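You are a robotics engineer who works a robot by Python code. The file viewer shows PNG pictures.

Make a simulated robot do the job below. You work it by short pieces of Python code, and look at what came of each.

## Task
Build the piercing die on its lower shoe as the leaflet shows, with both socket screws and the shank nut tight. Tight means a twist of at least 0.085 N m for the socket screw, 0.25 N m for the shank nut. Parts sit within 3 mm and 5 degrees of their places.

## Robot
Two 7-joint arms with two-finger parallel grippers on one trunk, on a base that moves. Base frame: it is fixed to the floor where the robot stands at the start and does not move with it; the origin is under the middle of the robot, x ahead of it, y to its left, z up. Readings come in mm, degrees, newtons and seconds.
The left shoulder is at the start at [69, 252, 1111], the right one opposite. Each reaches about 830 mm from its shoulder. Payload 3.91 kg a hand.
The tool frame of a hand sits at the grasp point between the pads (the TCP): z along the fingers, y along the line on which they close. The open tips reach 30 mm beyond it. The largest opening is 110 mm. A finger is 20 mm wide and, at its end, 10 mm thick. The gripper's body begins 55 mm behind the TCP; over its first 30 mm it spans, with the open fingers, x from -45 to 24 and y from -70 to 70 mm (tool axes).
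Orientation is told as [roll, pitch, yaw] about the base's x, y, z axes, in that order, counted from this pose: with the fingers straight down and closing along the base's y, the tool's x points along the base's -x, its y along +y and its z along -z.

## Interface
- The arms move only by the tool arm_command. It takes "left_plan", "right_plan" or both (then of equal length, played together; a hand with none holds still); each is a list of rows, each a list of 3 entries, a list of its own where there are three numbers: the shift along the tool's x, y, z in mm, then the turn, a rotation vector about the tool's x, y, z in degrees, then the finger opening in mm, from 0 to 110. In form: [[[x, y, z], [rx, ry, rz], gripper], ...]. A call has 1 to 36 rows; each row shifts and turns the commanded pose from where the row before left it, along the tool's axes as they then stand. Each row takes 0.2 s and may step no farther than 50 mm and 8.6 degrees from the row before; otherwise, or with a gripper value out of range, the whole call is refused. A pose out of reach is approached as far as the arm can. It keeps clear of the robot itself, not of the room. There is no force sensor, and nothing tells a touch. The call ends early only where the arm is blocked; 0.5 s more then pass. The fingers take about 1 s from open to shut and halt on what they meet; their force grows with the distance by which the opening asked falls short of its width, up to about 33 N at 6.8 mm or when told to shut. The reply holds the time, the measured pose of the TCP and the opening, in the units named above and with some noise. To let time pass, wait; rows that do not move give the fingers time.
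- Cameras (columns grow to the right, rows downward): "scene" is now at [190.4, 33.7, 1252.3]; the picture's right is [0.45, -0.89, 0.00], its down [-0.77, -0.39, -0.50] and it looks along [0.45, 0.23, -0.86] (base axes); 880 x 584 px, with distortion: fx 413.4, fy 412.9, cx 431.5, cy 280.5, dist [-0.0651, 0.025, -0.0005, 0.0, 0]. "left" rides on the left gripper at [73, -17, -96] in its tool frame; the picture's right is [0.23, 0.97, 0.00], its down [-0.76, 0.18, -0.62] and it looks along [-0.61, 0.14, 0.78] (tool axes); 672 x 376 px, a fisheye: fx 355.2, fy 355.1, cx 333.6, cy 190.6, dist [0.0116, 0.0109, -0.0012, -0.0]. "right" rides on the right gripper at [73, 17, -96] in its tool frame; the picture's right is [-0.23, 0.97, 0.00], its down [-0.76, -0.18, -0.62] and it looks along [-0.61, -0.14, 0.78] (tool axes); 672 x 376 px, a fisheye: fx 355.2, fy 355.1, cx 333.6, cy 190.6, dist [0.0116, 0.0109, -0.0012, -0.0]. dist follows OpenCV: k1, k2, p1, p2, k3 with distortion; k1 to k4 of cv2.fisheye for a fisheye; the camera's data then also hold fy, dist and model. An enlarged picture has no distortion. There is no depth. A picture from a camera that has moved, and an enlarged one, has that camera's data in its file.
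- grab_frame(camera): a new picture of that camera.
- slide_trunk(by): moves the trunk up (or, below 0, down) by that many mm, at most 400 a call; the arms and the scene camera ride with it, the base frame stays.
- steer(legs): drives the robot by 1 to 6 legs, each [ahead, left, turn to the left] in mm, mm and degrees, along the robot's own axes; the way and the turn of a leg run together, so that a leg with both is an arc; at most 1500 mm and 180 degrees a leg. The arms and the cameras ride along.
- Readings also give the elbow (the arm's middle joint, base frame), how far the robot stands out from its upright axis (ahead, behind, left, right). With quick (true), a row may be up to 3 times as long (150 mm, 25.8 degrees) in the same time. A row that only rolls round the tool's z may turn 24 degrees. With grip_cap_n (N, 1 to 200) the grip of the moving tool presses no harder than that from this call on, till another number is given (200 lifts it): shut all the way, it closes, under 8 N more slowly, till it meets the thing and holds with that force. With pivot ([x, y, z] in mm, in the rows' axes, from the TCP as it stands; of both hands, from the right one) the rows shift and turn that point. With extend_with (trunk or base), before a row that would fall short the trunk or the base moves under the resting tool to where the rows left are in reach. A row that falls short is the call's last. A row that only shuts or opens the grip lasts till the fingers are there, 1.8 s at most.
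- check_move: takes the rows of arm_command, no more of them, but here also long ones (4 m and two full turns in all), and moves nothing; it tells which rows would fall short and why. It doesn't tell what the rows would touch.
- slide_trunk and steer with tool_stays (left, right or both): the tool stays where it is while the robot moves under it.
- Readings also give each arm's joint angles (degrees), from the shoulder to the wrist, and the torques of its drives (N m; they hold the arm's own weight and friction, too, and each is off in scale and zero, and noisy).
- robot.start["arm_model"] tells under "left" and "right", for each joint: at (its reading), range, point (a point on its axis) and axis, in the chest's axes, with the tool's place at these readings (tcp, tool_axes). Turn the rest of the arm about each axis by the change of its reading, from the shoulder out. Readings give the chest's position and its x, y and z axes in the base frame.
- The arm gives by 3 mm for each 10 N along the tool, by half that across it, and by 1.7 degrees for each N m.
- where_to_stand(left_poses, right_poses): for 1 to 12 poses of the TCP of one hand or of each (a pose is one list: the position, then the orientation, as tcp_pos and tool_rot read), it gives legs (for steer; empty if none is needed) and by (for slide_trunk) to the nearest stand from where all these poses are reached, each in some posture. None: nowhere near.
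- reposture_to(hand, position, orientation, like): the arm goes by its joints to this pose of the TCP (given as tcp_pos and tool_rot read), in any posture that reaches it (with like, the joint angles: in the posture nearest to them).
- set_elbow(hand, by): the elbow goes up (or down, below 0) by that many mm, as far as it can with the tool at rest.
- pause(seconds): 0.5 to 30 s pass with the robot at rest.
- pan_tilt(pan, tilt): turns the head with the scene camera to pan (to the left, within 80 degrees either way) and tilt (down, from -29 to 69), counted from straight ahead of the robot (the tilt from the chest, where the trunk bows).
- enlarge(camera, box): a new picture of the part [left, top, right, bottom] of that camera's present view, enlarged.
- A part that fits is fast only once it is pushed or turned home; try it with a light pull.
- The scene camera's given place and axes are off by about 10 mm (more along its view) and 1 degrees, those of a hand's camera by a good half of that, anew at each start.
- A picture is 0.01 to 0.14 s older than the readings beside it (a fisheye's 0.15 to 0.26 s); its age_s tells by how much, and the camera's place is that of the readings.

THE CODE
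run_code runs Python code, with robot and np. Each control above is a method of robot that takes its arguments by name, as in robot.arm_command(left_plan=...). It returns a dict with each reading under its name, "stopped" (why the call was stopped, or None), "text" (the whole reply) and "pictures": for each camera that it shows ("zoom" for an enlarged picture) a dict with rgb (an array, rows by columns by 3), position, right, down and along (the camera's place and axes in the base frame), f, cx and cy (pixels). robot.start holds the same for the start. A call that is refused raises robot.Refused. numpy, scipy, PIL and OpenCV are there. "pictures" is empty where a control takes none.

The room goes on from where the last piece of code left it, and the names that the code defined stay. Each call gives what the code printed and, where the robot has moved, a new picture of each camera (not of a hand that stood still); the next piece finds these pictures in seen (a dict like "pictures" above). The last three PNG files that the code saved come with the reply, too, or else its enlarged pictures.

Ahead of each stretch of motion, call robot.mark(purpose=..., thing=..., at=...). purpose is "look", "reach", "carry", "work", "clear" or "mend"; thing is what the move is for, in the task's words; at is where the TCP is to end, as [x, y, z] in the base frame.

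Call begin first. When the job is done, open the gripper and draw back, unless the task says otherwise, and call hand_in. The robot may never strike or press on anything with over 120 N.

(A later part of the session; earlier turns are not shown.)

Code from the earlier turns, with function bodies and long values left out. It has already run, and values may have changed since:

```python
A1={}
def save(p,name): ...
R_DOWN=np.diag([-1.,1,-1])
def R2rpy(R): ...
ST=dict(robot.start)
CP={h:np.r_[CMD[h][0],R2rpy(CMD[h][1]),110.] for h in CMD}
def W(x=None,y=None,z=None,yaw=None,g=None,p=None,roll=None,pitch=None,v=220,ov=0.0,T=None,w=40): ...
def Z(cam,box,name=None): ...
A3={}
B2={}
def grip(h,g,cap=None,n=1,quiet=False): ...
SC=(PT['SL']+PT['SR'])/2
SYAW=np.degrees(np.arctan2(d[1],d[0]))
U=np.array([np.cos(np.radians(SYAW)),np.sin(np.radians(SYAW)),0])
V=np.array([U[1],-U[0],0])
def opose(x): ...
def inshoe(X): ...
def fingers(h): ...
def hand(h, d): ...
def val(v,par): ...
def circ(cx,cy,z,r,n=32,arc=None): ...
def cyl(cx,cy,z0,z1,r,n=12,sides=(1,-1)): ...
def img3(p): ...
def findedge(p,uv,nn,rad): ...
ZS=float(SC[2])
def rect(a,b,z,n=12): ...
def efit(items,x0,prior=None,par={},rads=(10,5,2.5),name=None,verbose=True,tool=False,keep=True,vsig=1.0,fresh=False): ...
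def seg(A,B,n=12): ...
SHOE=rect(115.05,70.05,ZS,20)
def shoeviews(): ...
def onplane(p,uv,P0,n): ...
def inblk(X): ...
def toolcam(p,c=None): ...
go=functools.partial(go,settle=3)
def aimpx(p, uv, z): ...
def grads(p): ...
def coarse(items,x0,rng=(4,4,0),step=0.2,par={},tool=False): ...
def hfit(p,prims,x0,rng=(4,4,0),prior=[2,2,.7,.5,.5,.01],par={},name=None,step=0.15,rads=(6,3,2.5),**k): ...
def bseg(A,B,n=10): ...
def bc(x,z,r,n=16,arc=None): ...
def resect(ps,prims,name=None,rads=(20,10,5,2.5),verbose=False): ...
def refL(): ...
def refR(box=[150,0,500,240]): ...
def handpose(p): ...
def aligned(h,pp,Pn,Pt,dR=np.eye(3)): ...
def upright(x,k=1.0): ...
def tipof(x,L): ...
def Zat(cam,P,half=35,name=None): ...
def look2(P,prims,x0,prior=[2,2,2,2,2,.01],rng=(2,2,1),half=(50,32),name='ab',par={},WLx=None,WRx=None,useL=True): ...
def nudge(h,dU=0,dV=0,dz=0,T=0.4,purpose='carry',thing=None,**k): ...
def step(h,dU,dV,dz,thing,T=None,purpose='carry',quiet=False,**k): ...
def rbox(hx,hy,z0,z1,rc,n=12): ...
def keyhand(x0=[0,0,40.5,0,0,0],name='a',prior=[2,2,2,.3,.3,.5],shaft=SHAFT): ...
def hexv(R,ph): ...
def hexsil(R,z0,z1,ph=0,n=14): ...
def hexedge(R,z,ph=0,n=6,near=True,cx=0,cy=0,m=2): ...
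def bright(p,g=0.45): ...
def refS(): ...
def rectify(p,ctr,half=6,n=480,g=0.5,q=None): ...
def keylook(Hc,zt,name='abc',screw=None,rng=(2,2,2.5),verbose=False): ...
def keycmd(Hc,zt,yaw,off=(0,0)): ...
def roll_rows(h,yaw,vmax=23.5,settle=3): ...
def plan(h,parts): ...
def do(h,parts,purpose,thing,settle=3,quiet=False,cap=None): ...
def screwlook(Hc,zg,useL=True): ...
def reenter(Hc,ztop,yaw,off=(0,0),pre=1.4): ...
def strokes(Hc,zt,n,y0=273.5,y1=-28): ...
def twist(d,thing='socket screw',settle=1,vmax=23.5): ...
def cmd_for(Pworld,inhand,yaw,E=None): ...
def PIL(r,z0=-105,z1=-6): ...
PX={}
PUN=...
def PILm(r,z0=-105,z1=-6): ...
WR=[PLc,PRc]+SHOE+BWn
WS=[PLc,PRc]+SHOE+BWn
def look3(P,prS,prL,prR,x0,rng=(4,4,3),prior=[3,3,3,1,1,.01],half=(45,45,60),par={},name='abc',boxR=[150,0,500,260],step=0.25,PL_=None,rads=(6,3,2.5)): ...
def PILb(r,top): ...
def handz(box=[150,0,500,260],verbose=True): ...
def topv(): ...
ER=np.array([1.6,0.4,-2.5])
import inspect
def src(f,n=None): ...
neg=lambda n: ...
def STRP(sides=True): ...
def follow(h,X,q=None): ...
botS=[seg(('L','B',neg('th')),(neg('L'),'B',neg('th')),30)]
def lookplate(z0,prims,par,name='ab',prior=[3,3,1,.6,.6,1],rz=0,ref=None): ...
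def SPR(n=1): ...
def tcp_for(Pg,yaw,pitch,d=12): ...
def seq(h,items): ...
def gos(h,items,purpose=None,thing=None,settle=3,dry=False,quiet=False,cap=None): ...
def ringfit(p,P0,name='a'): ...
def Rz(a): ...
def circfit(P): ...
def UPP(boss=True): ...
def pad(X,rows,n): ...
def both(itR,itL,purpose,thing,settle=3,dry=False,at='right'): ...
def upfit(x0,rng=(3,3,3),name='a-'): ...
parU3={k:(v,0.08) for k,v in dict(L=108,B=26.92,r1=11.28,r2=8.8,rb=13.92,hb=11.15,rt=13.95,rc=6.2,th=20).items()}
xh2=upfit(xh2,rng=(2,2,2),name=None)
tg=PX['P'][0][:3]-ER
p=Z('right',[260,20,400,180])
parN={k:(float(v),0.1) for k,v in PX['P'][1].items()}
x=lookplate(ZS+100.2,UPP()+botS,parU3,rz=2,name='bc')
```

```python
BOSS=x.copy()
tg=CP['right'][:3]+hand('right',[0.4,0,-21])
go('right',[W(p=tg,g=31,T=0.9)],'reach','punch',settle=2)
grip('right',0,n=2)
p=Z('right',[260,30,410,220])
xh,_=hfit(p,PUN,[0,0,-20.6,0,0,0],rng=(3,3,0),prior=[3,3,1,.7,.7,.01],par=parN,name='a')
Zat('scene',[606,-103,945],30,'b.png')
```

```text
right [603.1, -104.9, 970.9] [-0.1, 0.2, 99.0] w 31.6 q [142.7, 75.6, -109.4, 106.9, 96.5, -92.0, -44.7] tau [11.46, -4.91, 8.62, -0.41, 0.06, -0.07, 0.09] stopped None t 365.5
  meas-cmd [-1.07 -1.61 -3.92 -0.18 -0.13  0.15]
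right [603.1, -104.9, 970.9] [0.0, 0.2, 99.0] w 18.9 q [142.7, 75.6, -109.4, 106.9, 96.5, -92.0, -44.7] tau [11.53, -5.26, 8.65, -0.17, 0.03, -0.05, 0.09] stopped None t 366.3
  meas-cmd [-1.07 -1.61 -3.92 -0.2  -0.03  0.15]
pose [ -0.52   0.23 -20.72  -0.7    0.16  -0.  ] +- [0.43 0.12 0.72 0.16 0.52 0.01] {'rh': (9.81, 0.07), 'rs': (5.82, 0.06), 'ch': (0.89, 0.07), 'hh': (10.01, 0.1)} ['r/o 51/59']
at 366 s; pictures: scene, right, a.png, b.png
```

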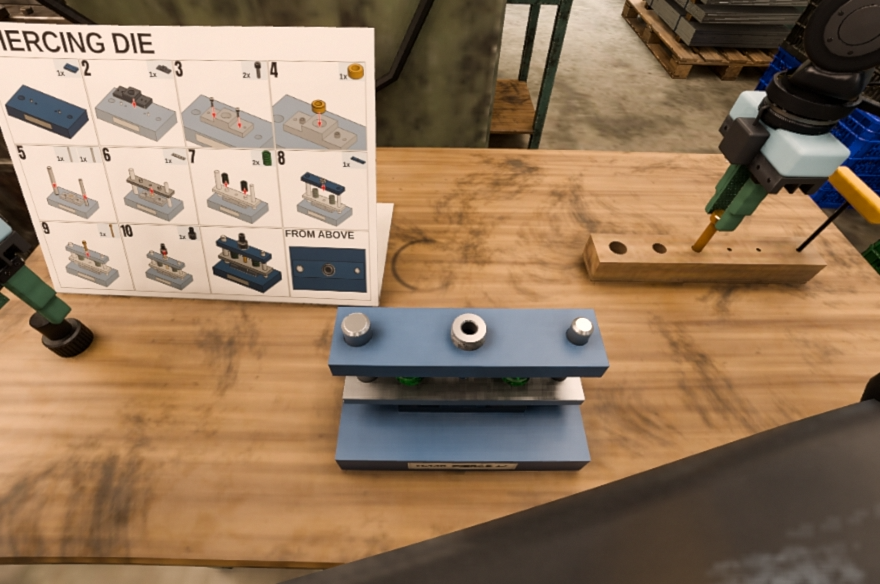

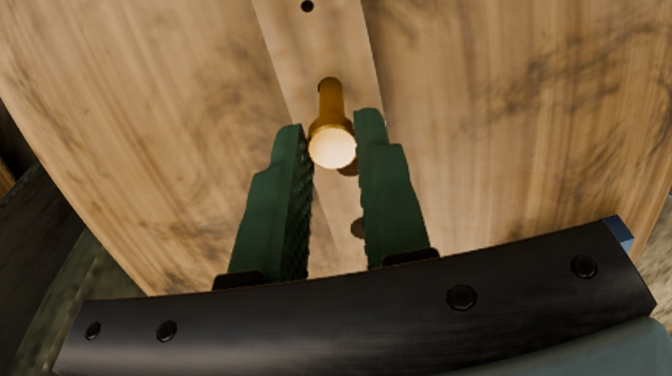

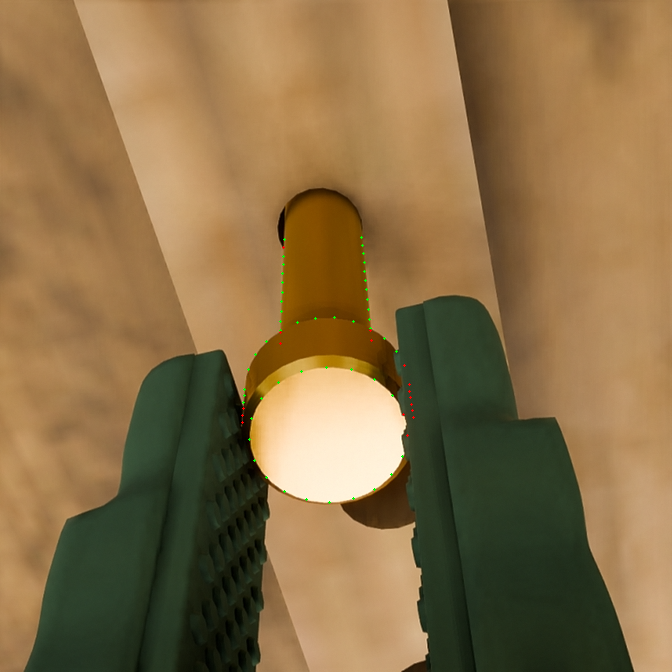

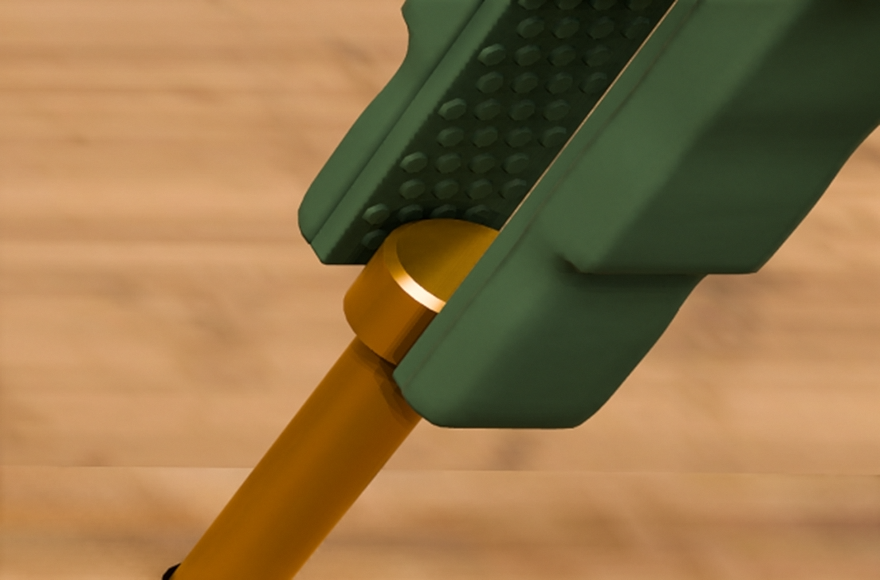

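```python
BC=np.r_[BOSS[:2],ZS+100.15+11.5]
tg=BC-Rz(98.85)@np.array([-0.3,0,0])-[0.9,0.6,0]
its=[(0,2.4,dict(z=1134)),(1.1,2.8,dict(p=tg[:2])),(3.5,0.6,dict(z=1128))]
X=gos('right',its,dry=True,settle=0);print(X[:,:3].round().tolist())
gos('right',its,'carry','punch')
Zat('scene',BC+[0,0,25],50,'a.png');Z('right',[260,10,410,200],'b.png')
```

```text
21 rows: every row is in reach
[[604.0, -103.0, 977.0], [604.0, -103.0, 985.0], [604.0, -103.0, 997.0], [604.0, -103.0, 1013.0], [604.0, -103.0, 1031.0], [604.0, -103.0, 1051.0], [599.0, -97.0, 1072.0], [589.0, -85.0, 1091.0], [574.0, -67.0, 1107.0], [554.0, -44.0, 1121.0], [532.0, -17.0, 1130.0], [507.0, 13.0, 1134.0], [481.0, 44.0, 1134.0], [456.0, 74.0, 1134.0], [432.0, 103.0, 1134.0], [410.0, 129.0, 1134.0], [393.0, 150.0, 1134.0], [379.0, 166.0, 1134.0], [371.0, 176.0, 1132.0], [368.0, 179.0, 1129.0], [368.0, 179.0, 1128.0]]
right [369.2, 180.0, 1126.3] [-0.1, 0.2, 99.0] w 18.9 q [152.7, 29.4, -88.4, 116.5, 124.6, -92.9, 13.4] tau [14.06, -0.75, 7.02, -3.33, 0.09, -0.12, 0.11] stopped None t 371.2
  meas-cmd [ 0.77  1.19 -1.7  -0.18 -0.13  0.15]
at 371 s; pictures: scene, right, a.png, b.png
```

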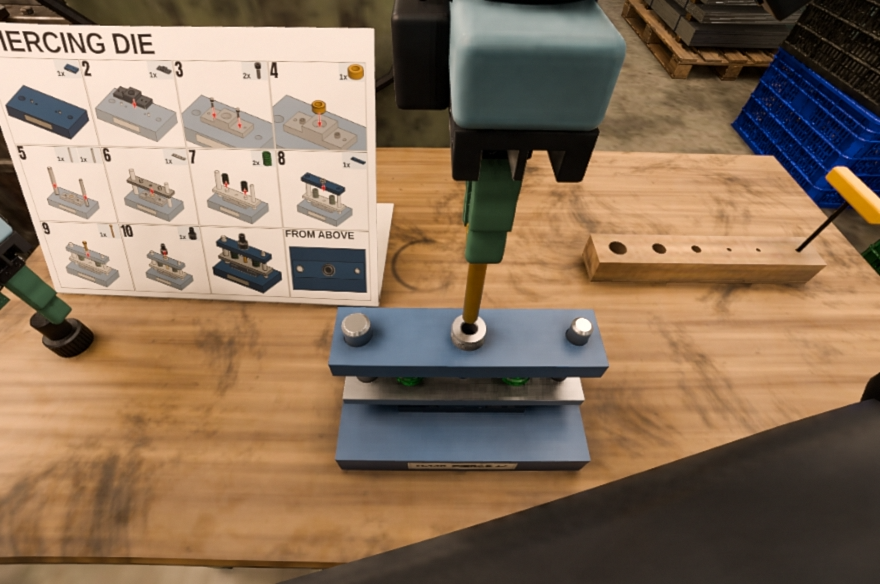

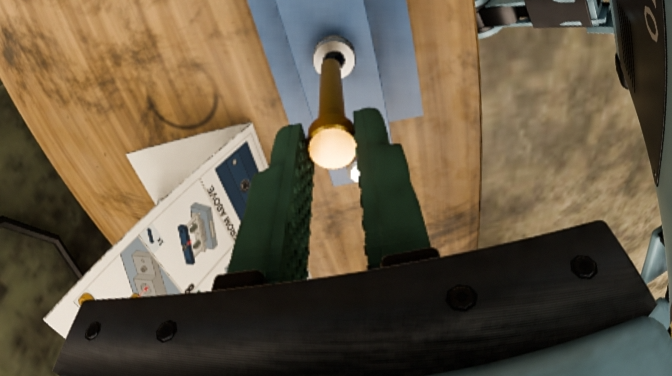

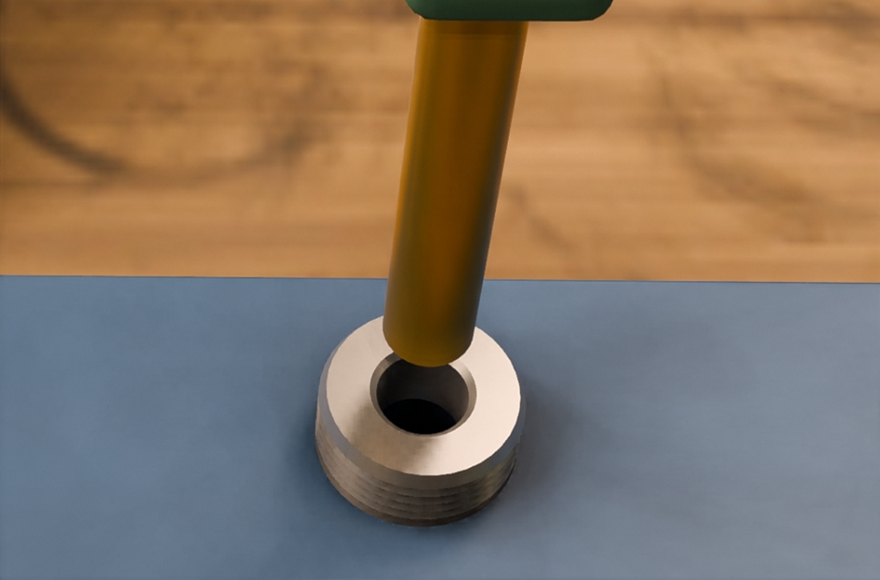

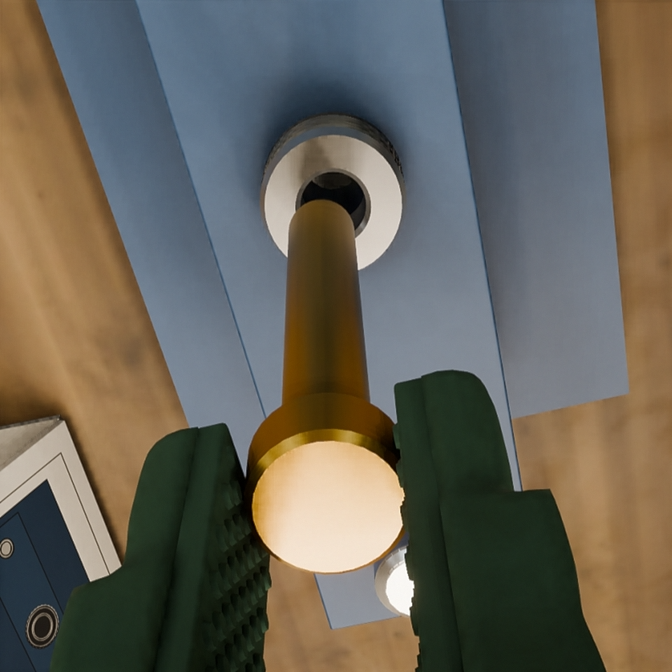

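```python
zu=ZS+100.15;bu,bv=0.65,0.17   # (U,-V) of the upper shoe
WU=[seg((bu+108,bv+26.9,zu),(bu-108,bv+26.9,zu),40),seg((bu+108,bv-26.9,zu),(bu-108,bv-26.9,zu),40)]
qs=Zat('scene',BC+[0,0,25],45);qr=Z('right',[270,15,400,185]);Sw,_=refS();Rw=Z('right',[200,0,470,200])
BO=[circ(0,0,12,'rc2',20),circ(0,0,12,'rt2',24),circ(0,0,11,6.2,10,arc=(120,240)),circ(0,0,0,13.95,14,arc=(-70,70)),cyl(0,0,1,10,13.95,5)]
RB=[seg((108,26.9,0),(-108,26.9,0),60),seg((108,-26.9,0),(-108,-26.9,0),60)]
xb,pb=efit([(qs,'o',BO+RB),(Sw,'w',WS)],np.r_[BOSS[:2],zu,0,0,SYAW],prior=[.5,.5,.3,.1,.1,.1],par=dict(rc2=(7.2,.3),rt2=(13,.3)),name='a-',rads=(8,5,3))
b=inshoe(xb[:3]);bu,bv,zu=b[0],-b[1],xb[2]
WB=[circ(bu,bv,zu+12,pb['rc2'],20),circ(bu,bv,zu+12,pb['rt2'],24),circ(bu,bv,zu,13.95,14,arc=(-70,70)),cyl(bu,bv,zu+1,zu+10,13.95,5),seg((bu+108,bv+26.9,zu),(bu-108,bv+26.9,zu),60),seg((bu+108,bv-26.9,zu),(bu-108,bv-26.9,zu),60)]
WSo=[seg((115,75,ZS),(-115,75,ZS),30)]
print(SHOE if not callable(SHOE) and len(str(SHOE))<400 else '', len(WR))
resect([qr,Rw],WB+WR,name='bc',rads=(14,8,4,2.5),verbose=True)
pp,Rt=handpose(Rw);print(inshoe(pp),R2rpy(Rt),pp-CP['right'][:3])
```

```text
pose [369.5  179.03 986.26   0.04   0.01  98.87] +- [0.21 0.17 0.26 0.09 0.09 0.08] {'rc2': (7.17, 0.06), 'rt2': (13.03, 0.05)} ['s/o 89/95', 's/w 76/134']
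  in shoe frame [  0.56  -0.06 100.16] dyaw 0.02  views [('s', array([-0.1 ,  0.18, -0.09,  0.02, -0.02, -0.01]))]
[<function seg.<locals>.g at 0x7f7e0db87ce0>, <function seg.<locals>.g at 0x7f7e0db86340>, <function seg.<locals>.g at 0x7f7e0db85d00>, <function seg.<locals>.g at 0x7f7e0db85da0>] 14
pose [0. 0. 0. 0. 0. 0.] +- [5. 5. 5. 3. 3. 3.] {} ['r/w 121/161', 'r/w 157/191']
  in shoe frame [-119.51 -392.7  -886.09] dyaw -98.85  views [('r', array([-0.31,  0.2 , -1.15, -0.12, -0.02,  0.11]))]
[  0.31   0.95 241.28] [-0.05 -0.03 99.06] [ 2.1   0.14 -0.63]
at 371 s; pictures: a.png, b.png, c.png
```

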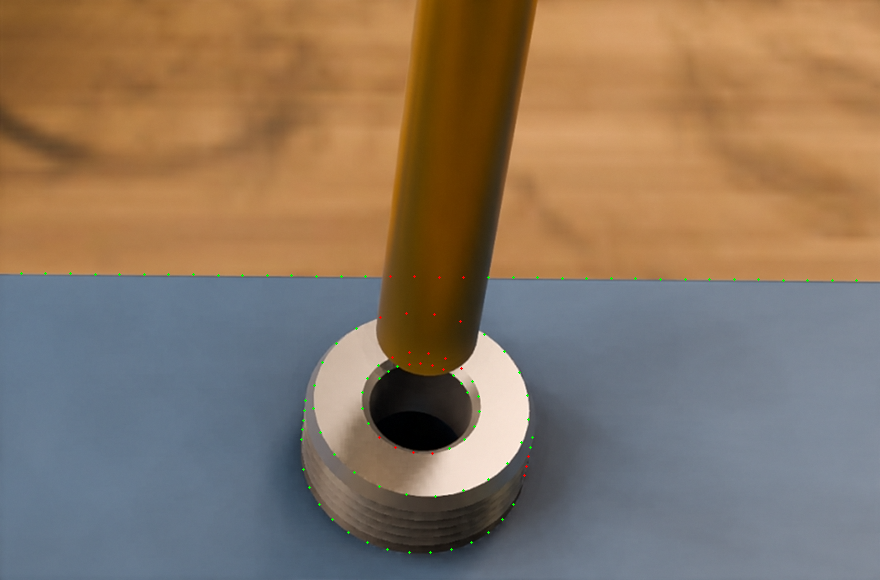

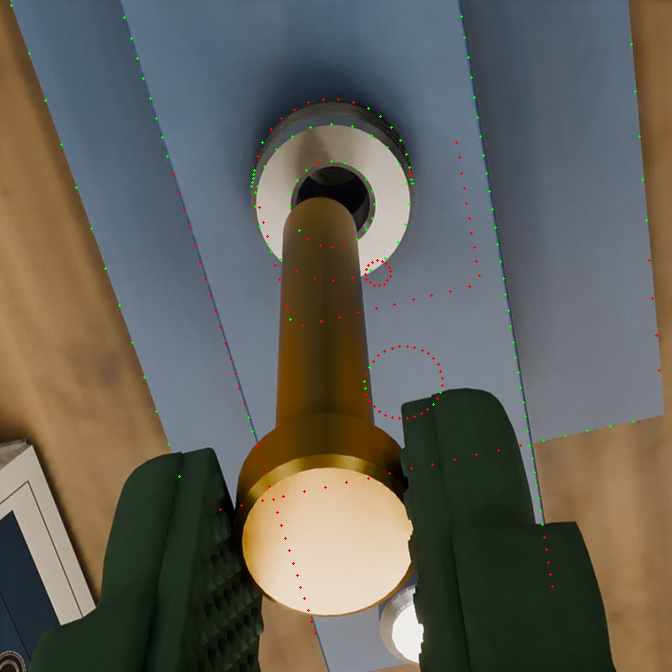

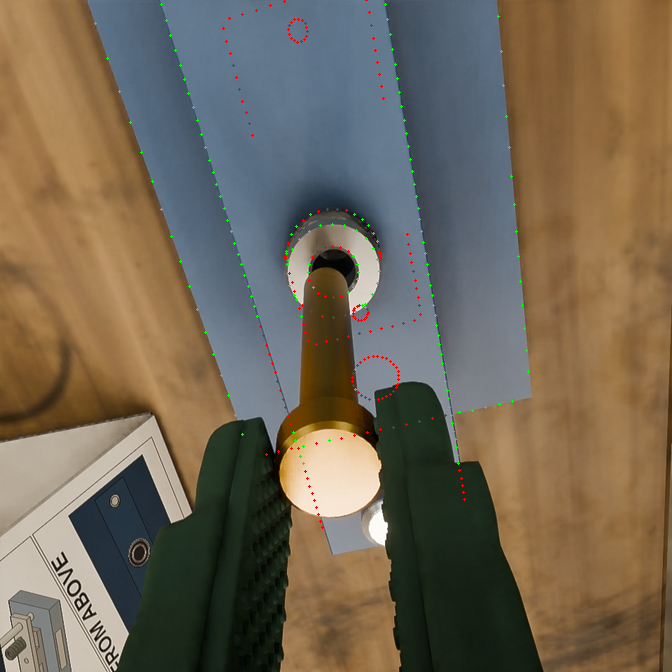

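```python
WS2=SHOE+[f for f in WS if f not in SHOE][:0]
def PT(top): return [circ(0,0,0,5.85,14,arc=(-75,75)),cyl(0,0,2,top,5.85,18)]
def lookpunch(x0,name='ab',top=(50,45)):
    qs=Zat('scene',BC+[0,0,25],45);qr=Z('right',[270,15,400,185]);Sw,_=refS();Rw=Z('right',[200,0,470,200])
    resect([qr,Rw],WB+SHOE,rads=(14,8,4,2.5))
    it=[(qs,'o',PT(top[0])),(qr,'o',PT(top[1]))]
    x=coarse(it,x0,(3,3,4),0.25)
    x,_=efit(it+[(qs,'w',WB),(Sw,'w',WS),(qr,'w',WB+SHOE),(Rw,'w',WB+SHOE)],x,prior=[3,3,3,1.5,1.5,.01],name=name+'--',rads=(6,4,2.5))
    pp,Rt=handpose(Rw);print('  hand',inshoe(pp),R2rpy(Rt),'true-cmd',pp-CP['right'][:3],'| in hand',R_DOWN@Rt.T@(x[:3]-pp))
    ax=opose(x)[1][:,2];print('  lean U,V deg',np.degrees(ax@U),np.degrees(ax@V));return x,pp
x,pp=lookpunch(np.r_[BC[:2],1127.3-116.7,0,0,SYAW])
p=Z('right',[260,30,410,220])
xh,_=hfit(p,PUN,[0,0,-20.6,0,0,0],rng=(3,3,0),prior=[3,3,1,.7,.7,.01],par=parN)
```

```text
pose [ 371.64  179.55 1010.     -0.84    0.04   98.85] +- [0.11 0.07 0.2  0.2  0.13 0.01] {} ['s/o 50/50', 'r/o 31/50', 's/w 85/89', 's/w 78/131', 'r/w 117/145', 'r/w 144/177']
  in shoe frame [  0.74   2.13 123.91] dyaw -0.00  views [('s', array([-0.11,  0.2 , -0.08,  0.03, -0.01, -0.  ])), ('r', array([-0.27,  0.24, -1.02, -0.1 , -0.02,  0.09]))]
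  hand [  0.4    0.94 241.18] [-0.06 -0.01 99.07] true-cmd [ 2.07  0.23 -0.72] | in hand [   0.31   -1.07 -117.28]
  lean U,V deg 0.03626298767856283 -0.8414236199623535
pose [ -0.5    0.21 -20.67  -0.65   0.24  -0.  ] +- [0.43 0.12 0.72 0.15 0.52 0.01] {'rh': (9.8, 0.07), 'rs': (5.86, 0.06), 'ch': (0.89, 0.07), 'hh': (10.01, 0.1)} ['r/o 55/57']
at 371 s; pictures: a.png, b.png
```

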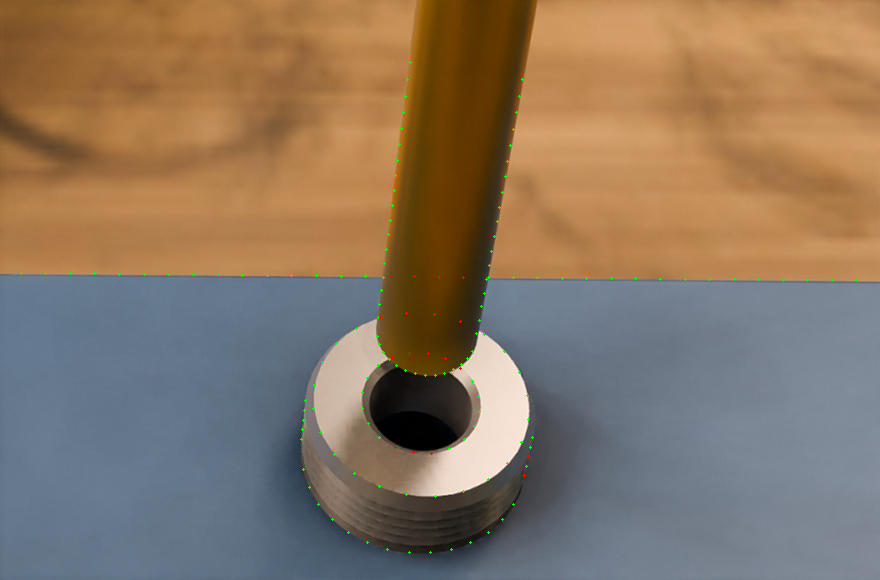

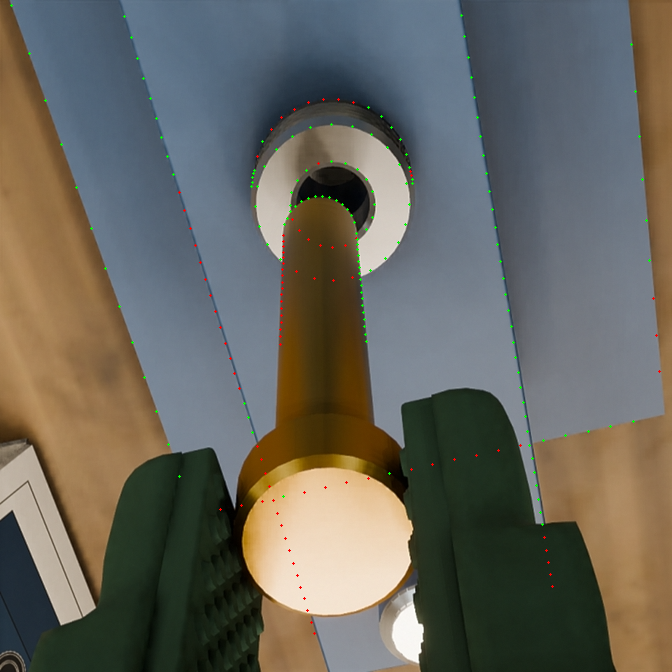

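```python
tg=CP['right'][:3]+0.45*U-0.5*V
gos('right',[(0,0.6,dict(p=tg[:2],roll=0.85,pitch=0.3)),(0.2,1.2,dict(z=tg[2]-17))],'carry','punch')
Zat('scene',BC+[0,0,25],45,'a.png');Z('right',[270,15,400,185],'b.png')
Rw=Z('right',[200,0,470,200]);resect([Rw],WB+SHOE,rads=(14,8,4,2.5));pp,Rt=handpose(Rw);print(inshoe(pp),R2rpy(Rt),pp-CP['right'][:3])
p=Z('right',[260,30,410,220])
xh,_=hfit(p,PUN,[0,0,-20.6,0,0,0],rng=(3,3,0),prior=[3,3,1,.7,.7,.01],par=parN)
```

```text
right [369.5, 180.3, 1108.4] [0.8, 0.2, 99.0] w 18.9 q [150.8, 29.6, -89.2, 118.2, 123.3, -91.3, 14.1] tau [13.56, -0.08, 7.39, -3.29, 0.3, 0.0, 0.09] stopped None t 373.3
  meas-cmd [ 1.63  1.13 -2.6   0.11 -0.03  0.15]
[  0.19   0.01 224.48] [ 0.77  0.06 98.98] [ 1.75 -0.49 -0.42]
pose [ -0.49   0.21 -20.69  -0.67   0.23  -0.  ] +- [0.43 0.12 0.72 0.15 0.52 0.01] {'rh': (9.8, 0.07), 'rs': (5.87, 0.06), 'ch': (0.88, 0.07), 'hh': (10.01, 0.1)} ['r/o 57/59']
at 373 s; pictures: scene, right, a.png, b.png
```

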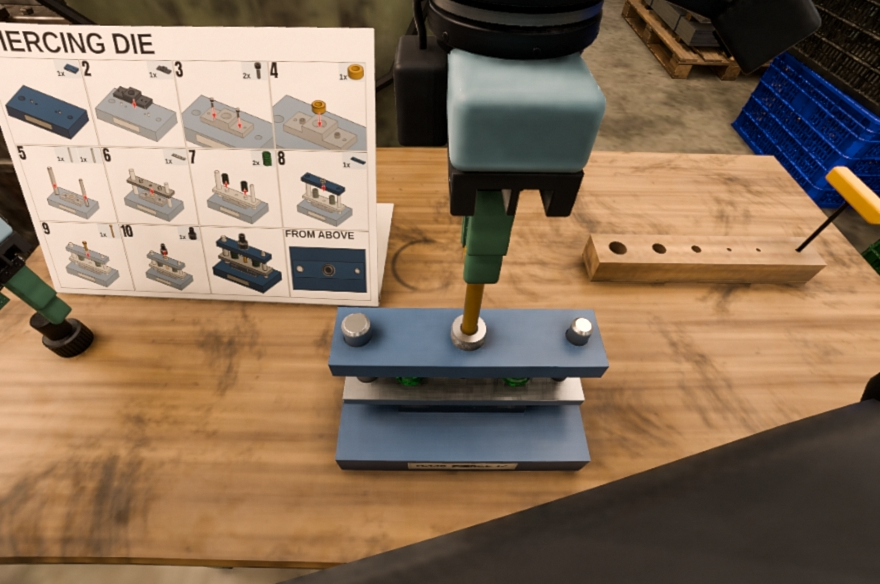

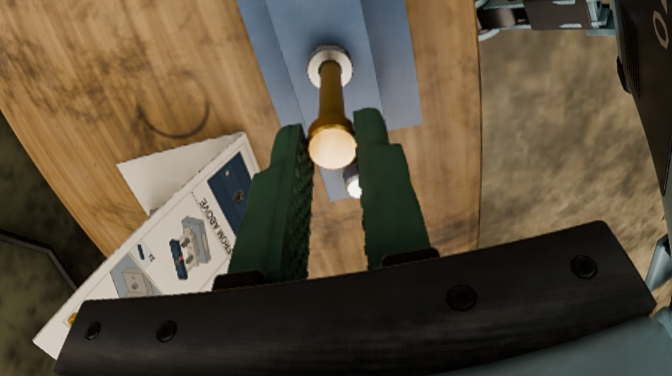

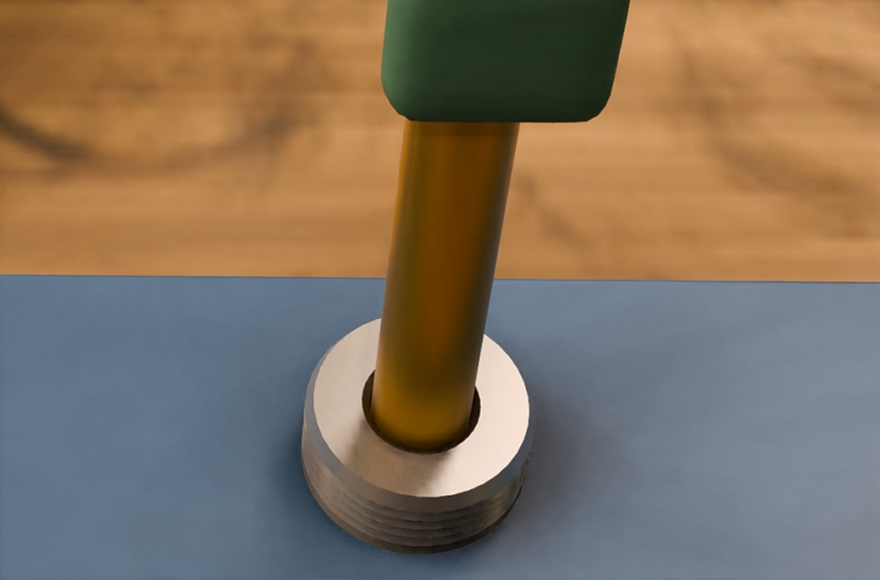

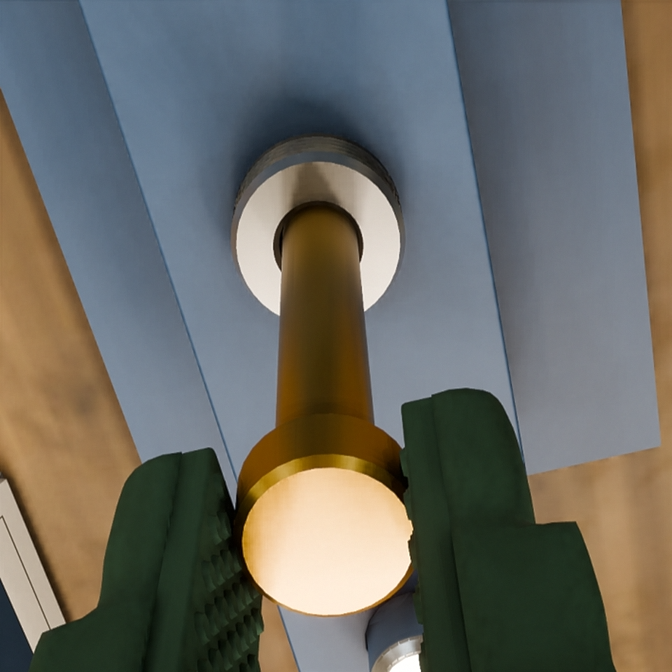

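```python
step('right',0.4,-0.1,-76.5,'punch',T=2.4)
Rw=Z('right',[180,0,490,230]);resect([Rw],WB+SHOE,rads=(14,8,4,2.5));pp,Rt=handpose(Rw);print(inshoe(pp),R2rpy(Rt),pp-CP['right'][:3])
p=Z('right',[260,60,410,220])
xh,_=hfit(p,PUN,[0,0,-20.6,0,0,0],rng=(3,3,0),prior=[3,3,1,.7,.7,.01],par=parN,name='a')
Zat('scene',np.r_[SC[:2],ZS+60],50,'b.png')
```

```text
right [368.7, 178.9, 1032.5] [0.8, 0.3, 99.0] w 18.9 q [144.8, 29.7, -95.0, 124.8, 114.0, -84.1, 17.7] tau [13.53, -0.82, 7.62, -1.76, 0.51, 0.46, 0.1] stopped None t 376.6
  meas-cmd [ 0.99 -0.65 -2.    0.01 -0.05  0.15]
[  0.35  -0.26 147.67] [ 0.71  0.24 98.94] [ 1.62 -0.76 -0.74]
pose [ -0.49   0.23 -20.67  -0.52   0.22  -0.  ] +- [0.43 0.12 0.72 0.25 0.5  0.01] {'rh': (9.82, 0.07), 'rs': (5.81, 0.09), 'ch': (0.9, 0.06), 'hh': (10.02, 0.09)} ['r/o 35/45']
at 377 s; pictures: scene, right, a.png, b.png
```

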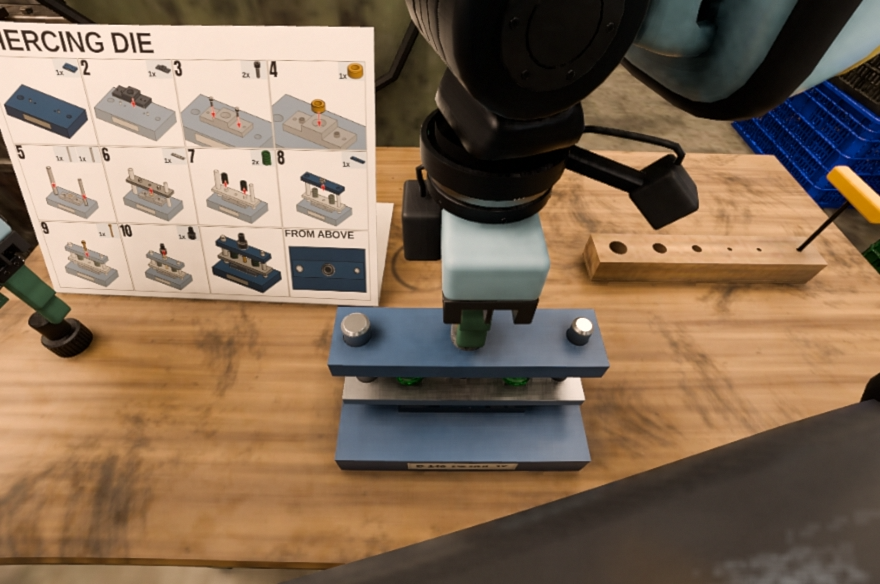

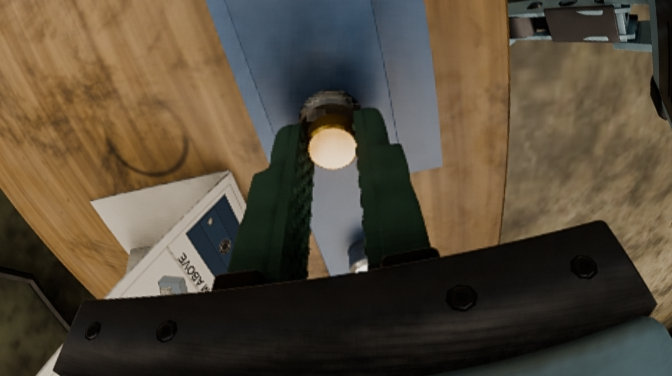

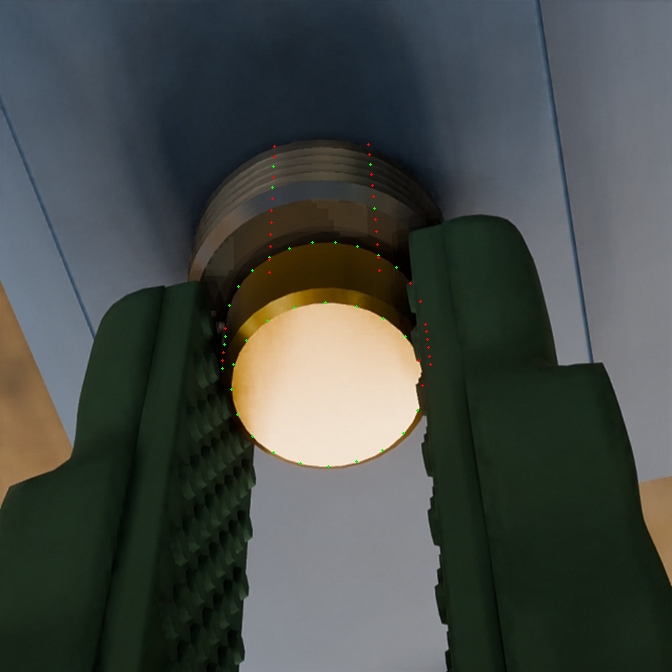

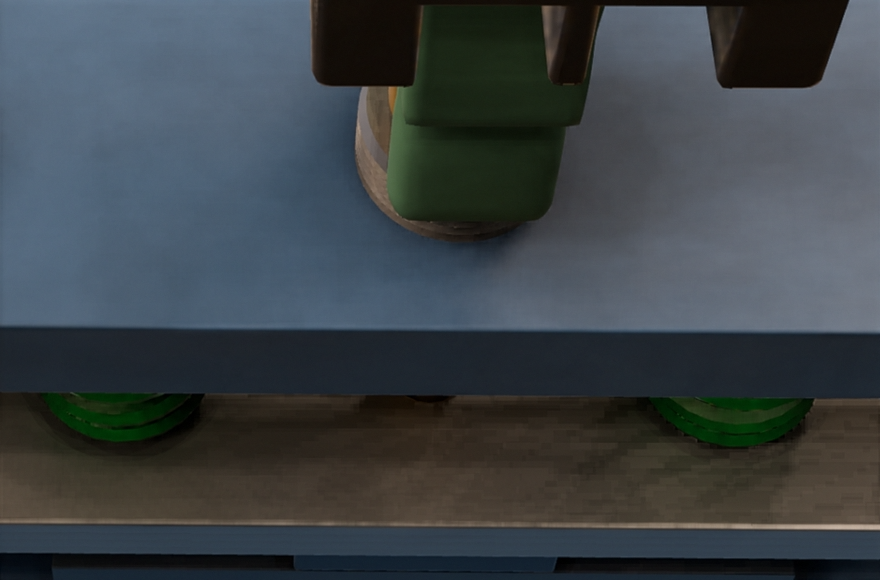

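```python
step('right',0,0,-7.8,'punch',T=0.7,purpose='work')
Rw=Z('right',[180,0,490,230]);resect([Rw],WB+SHOE,rads=(14,8,4,2.5));pp,Rt=handpose(Rw);print(inshoe(pp),R2rpy(Rt),pp-CP['right'][:3])
p=Z('right',[260,60,410,220])
xh,_=hfit(p,PUN,[0,0,-20.6,0,0,0],rng=(3,3,0),prior=[3,3,1,.7,.7,.01],par=parN,name='a')
pl=Z('left',[250,30,400,190]);save(bright(pl,0.55),'b.png')
```

```text
right [369.2, 178.5, 1030.0] [0.6, 0.0, 98.9] w 18.9 q [144.5, 29.9, -95.2, 125.1, 113.3, -83.8, 17.9] tau [10.37, -1.82, 4.13, 0.09, 0.54, 0.44, 0.09] stopped None t 378.1
  meas-cmd [ 1.49 -1.05  3.3   0.33 -0.2   0.05]
[  0.06  -0.43 144.91] [ 0.54  0.   98.9 ] [ 1.5  -1.07  4.3 ]
pose [ -0.37   0.2  -20.84  -0.42   0.16  -0.  ] +- [0.43 0.12 0.71 0.19 0.5  0.01] {'rh': (9.81, 0.07), 'rs': (5.81, 0.07), 'ch': (0.89, 0.06), 'hh': (10.01, 0.09)} ['r/o 41/49']
at 378 s; pictures: scene, a.png, b.png
```

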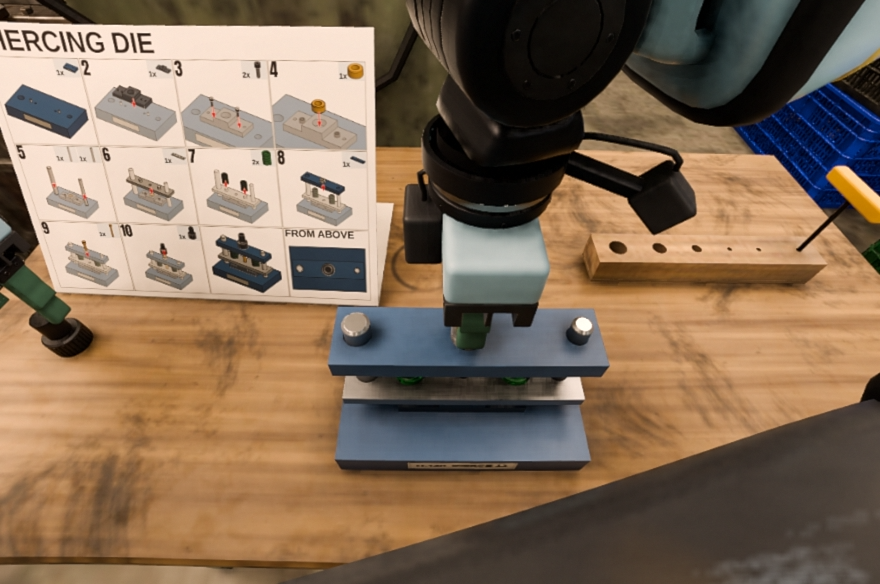

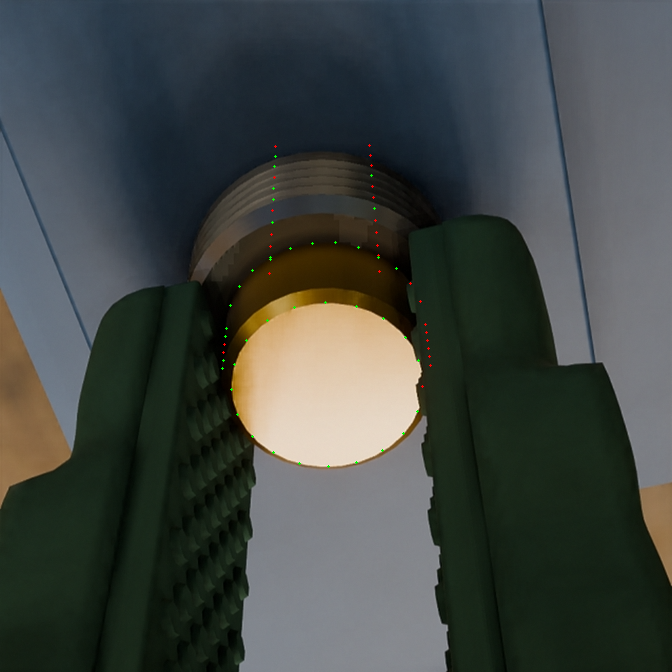

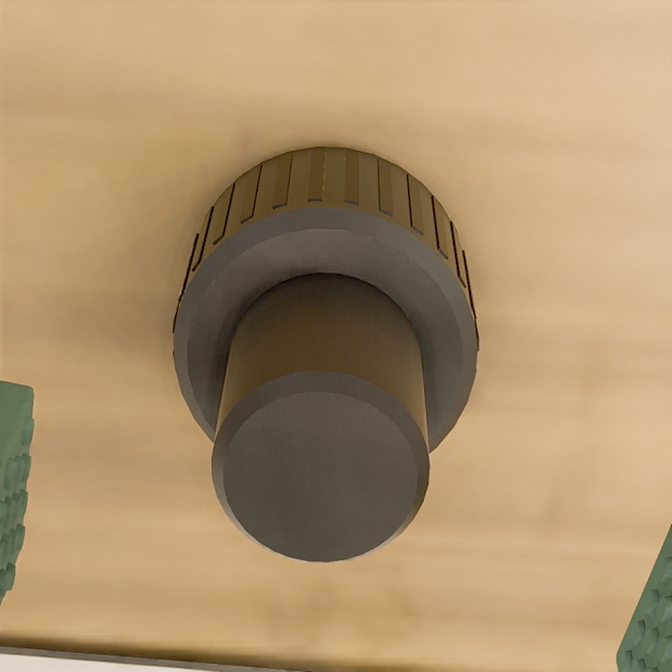

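```python
gos('right',[(0,0.4,dict(z=CP['right'][2]+4.5)),(0.3,0.7,dict(g=60)),(0.9,0.9,dict(z=1062,roll=0,pitch=0))],'clear','punch')
qs=Zat('scene',BC+[0,0,5],35);qr=Z('right',[270,40,400,170]);Sw,_=refS();Rw=Z('right',[180,0,490,230])
resect([qr,Rw],WB+SHOE,rads=(14,8,4,2.5))
HD=[circ(0,0,0,8.95,24),circ(0,0,-10,9.83,14,arc=(-75,75)),cyl(0,0,-9,-1.5,9.83,5)]
it=[(qs,'o',HD),(qr,'o',HD)]
x=coarse(it,np.r_[BC[:2],zu+22.5,0,0,SYAW],(1,1,3),0.25)
x,_=efit(it+[(qs,'w',WB),(Sw,'w',WS),(qr,'w',WB+SHOE),(Rw,'w',WB+SHOE)],x,prior=[1,1,3,.5,.5,.01],name='ab--',rads=(6,4,2.5));print('head top over upper shoe',x[2]-zu)
```

```text
right [366.8, 178.1, 1059.5] [0.3, -0.1, 98.9] w 60.6 q [147.1, 30.0, -92.8, 123.5, 117.0, -86.1, 16.9] tau [13.56, -0.76, 6.99, -2.75, 0.04, -0.05, 0.07] stopped None t 380.8
  meas-cmd [-0.91 -1.45 -2.5   0.05  0.31  0.05]
pose [ 369.5   179.19 1008.25   -0.03    0.01   98.85] +- [0.08 0.07 0.19 0.42 0.38 0.01] {} ['s/o 14/21', 'r/o 24/33', 's/w 32/37', 's/w 95/141', 'r/w 69/90', 'r/w 163/181']
  in shoe frame [  0.72  -0.03 122.15] dyaw 0.00  views [('s', array([-0.21, -0.41, -0.58, -0.03,  0.01, -0.01])), ('r', array([-0.21,  0.89, -2.29, -0.08,  0.04,  0.18]))]
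head top over upper shoe 21.987465178533398
at 381 s; pictures: scene, right, a.png, b.png
```

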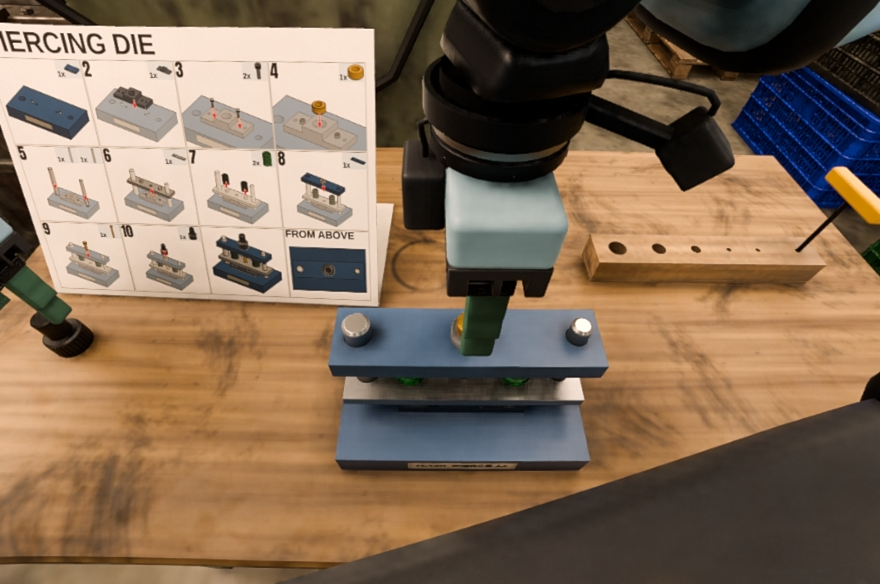

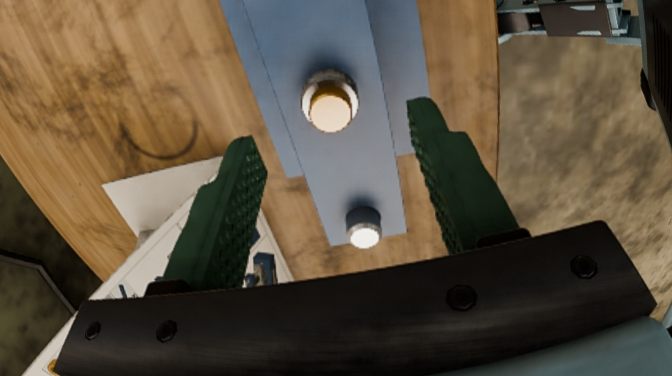

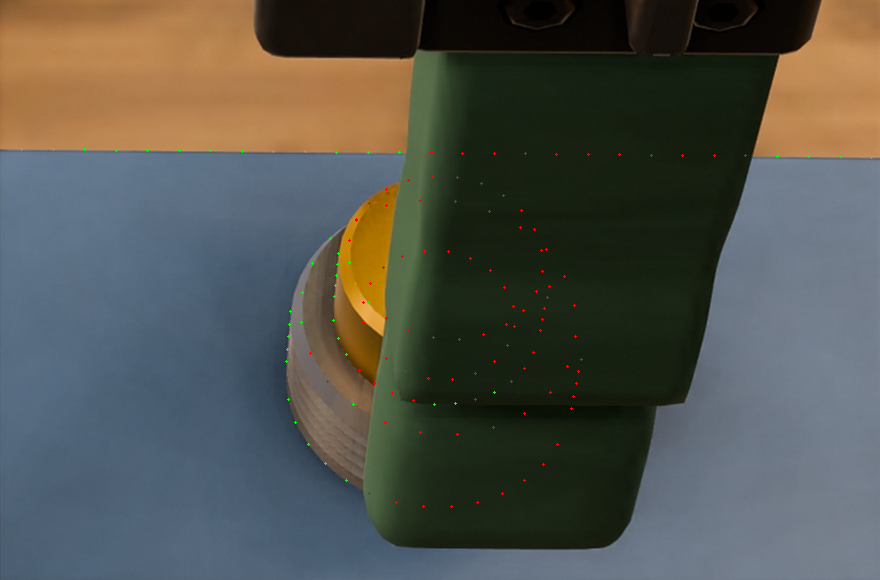

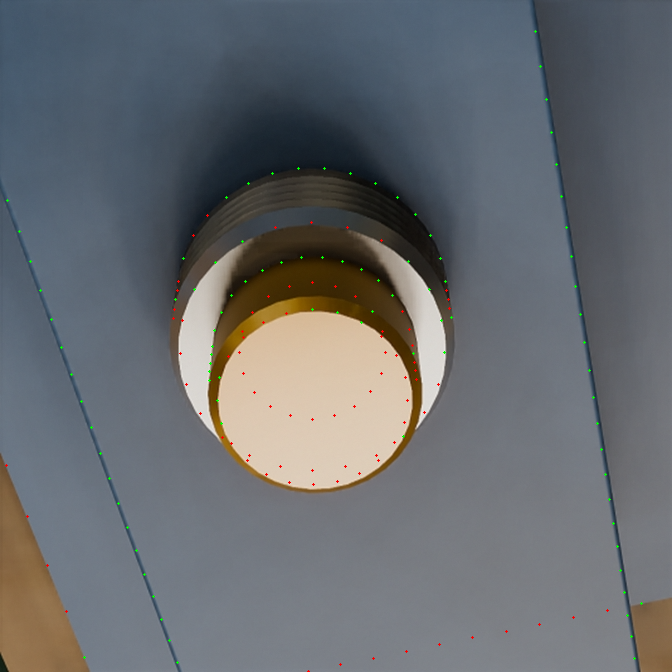

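```python
NUT=[circ(0,0,'H','rt',24),circ(0,0,lambda p:p['H']-p['c'],'rs',12,arc=(-70,70)),cyl(0,0,lambda p:p['hk']+3,lambda p:p['H']-3,'rs',8),circ(0,0,'hk','rs',10,arc=(-60,60)),
     circ(0,0,lambda p:p['hk']-p['c'],'rk',20,arc=(-110,110)),circ(0,0,'hk',lambda p:p['rk']-p['c'],20,arc=(-110,110)),cyl(0,0,3,lambda p:p['hk']-3,'rk',8),circ(0,0,1.5,'rk',14,arc=(-70,70))]
parT=dict(H=(55,3),rt=(11,1),rs=(12.5,1),hk=(25,3),rk=(21,1),c=(1.5,.4))
pl=Z('left',[250,30,400,190])
xn,prn=efit([(q,'o',NUT) for q in (pl,A3['nut'],A1['nut'],B2['Lnut'])],[363.9,637.5,850,0,0,0],prior=[3,3,.5,.1,.1,.01],par=parT,rads=(30,20,12,7,4,3),name='abc-',keep=False,vsig=2)
```

```text
pose [362.88 635.6  849.95   0.     0.01  -0.  ] +- [1.16 1.25 0.48 0.09 0.09 0.01] {'H': (56.45, 0.19), 'rt': (12.4, 0.05), 'rs': (12.37, 0.05), 'hk': (26.64, 0.16), 'rk': (20.03, 0.07), 'c': (0.06, 0.05)} ['l/o 82/116', 's/o 100/123', 's/o 107/121', 'l/o 81/123']
  in shoe frame [452.71  63.61 -36.14] dyaw -98.85  views [('l', array([ 0.64, -0.4 ,  0.49, -0.26, -0.04, -0.06])), ('s', array([-0.17, -0.32, -0.48,  0.04, -0.06,  0.02])), ('s', array([-0.23, -0.15,  0.17,  0.05, -0.05,  0.05])), ('l', array([-0.91,  0.16, -0.2 ,  0.09, -0.05,  0.08]))]
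at 381 s; pictures: a.png, b.png, c.png
```

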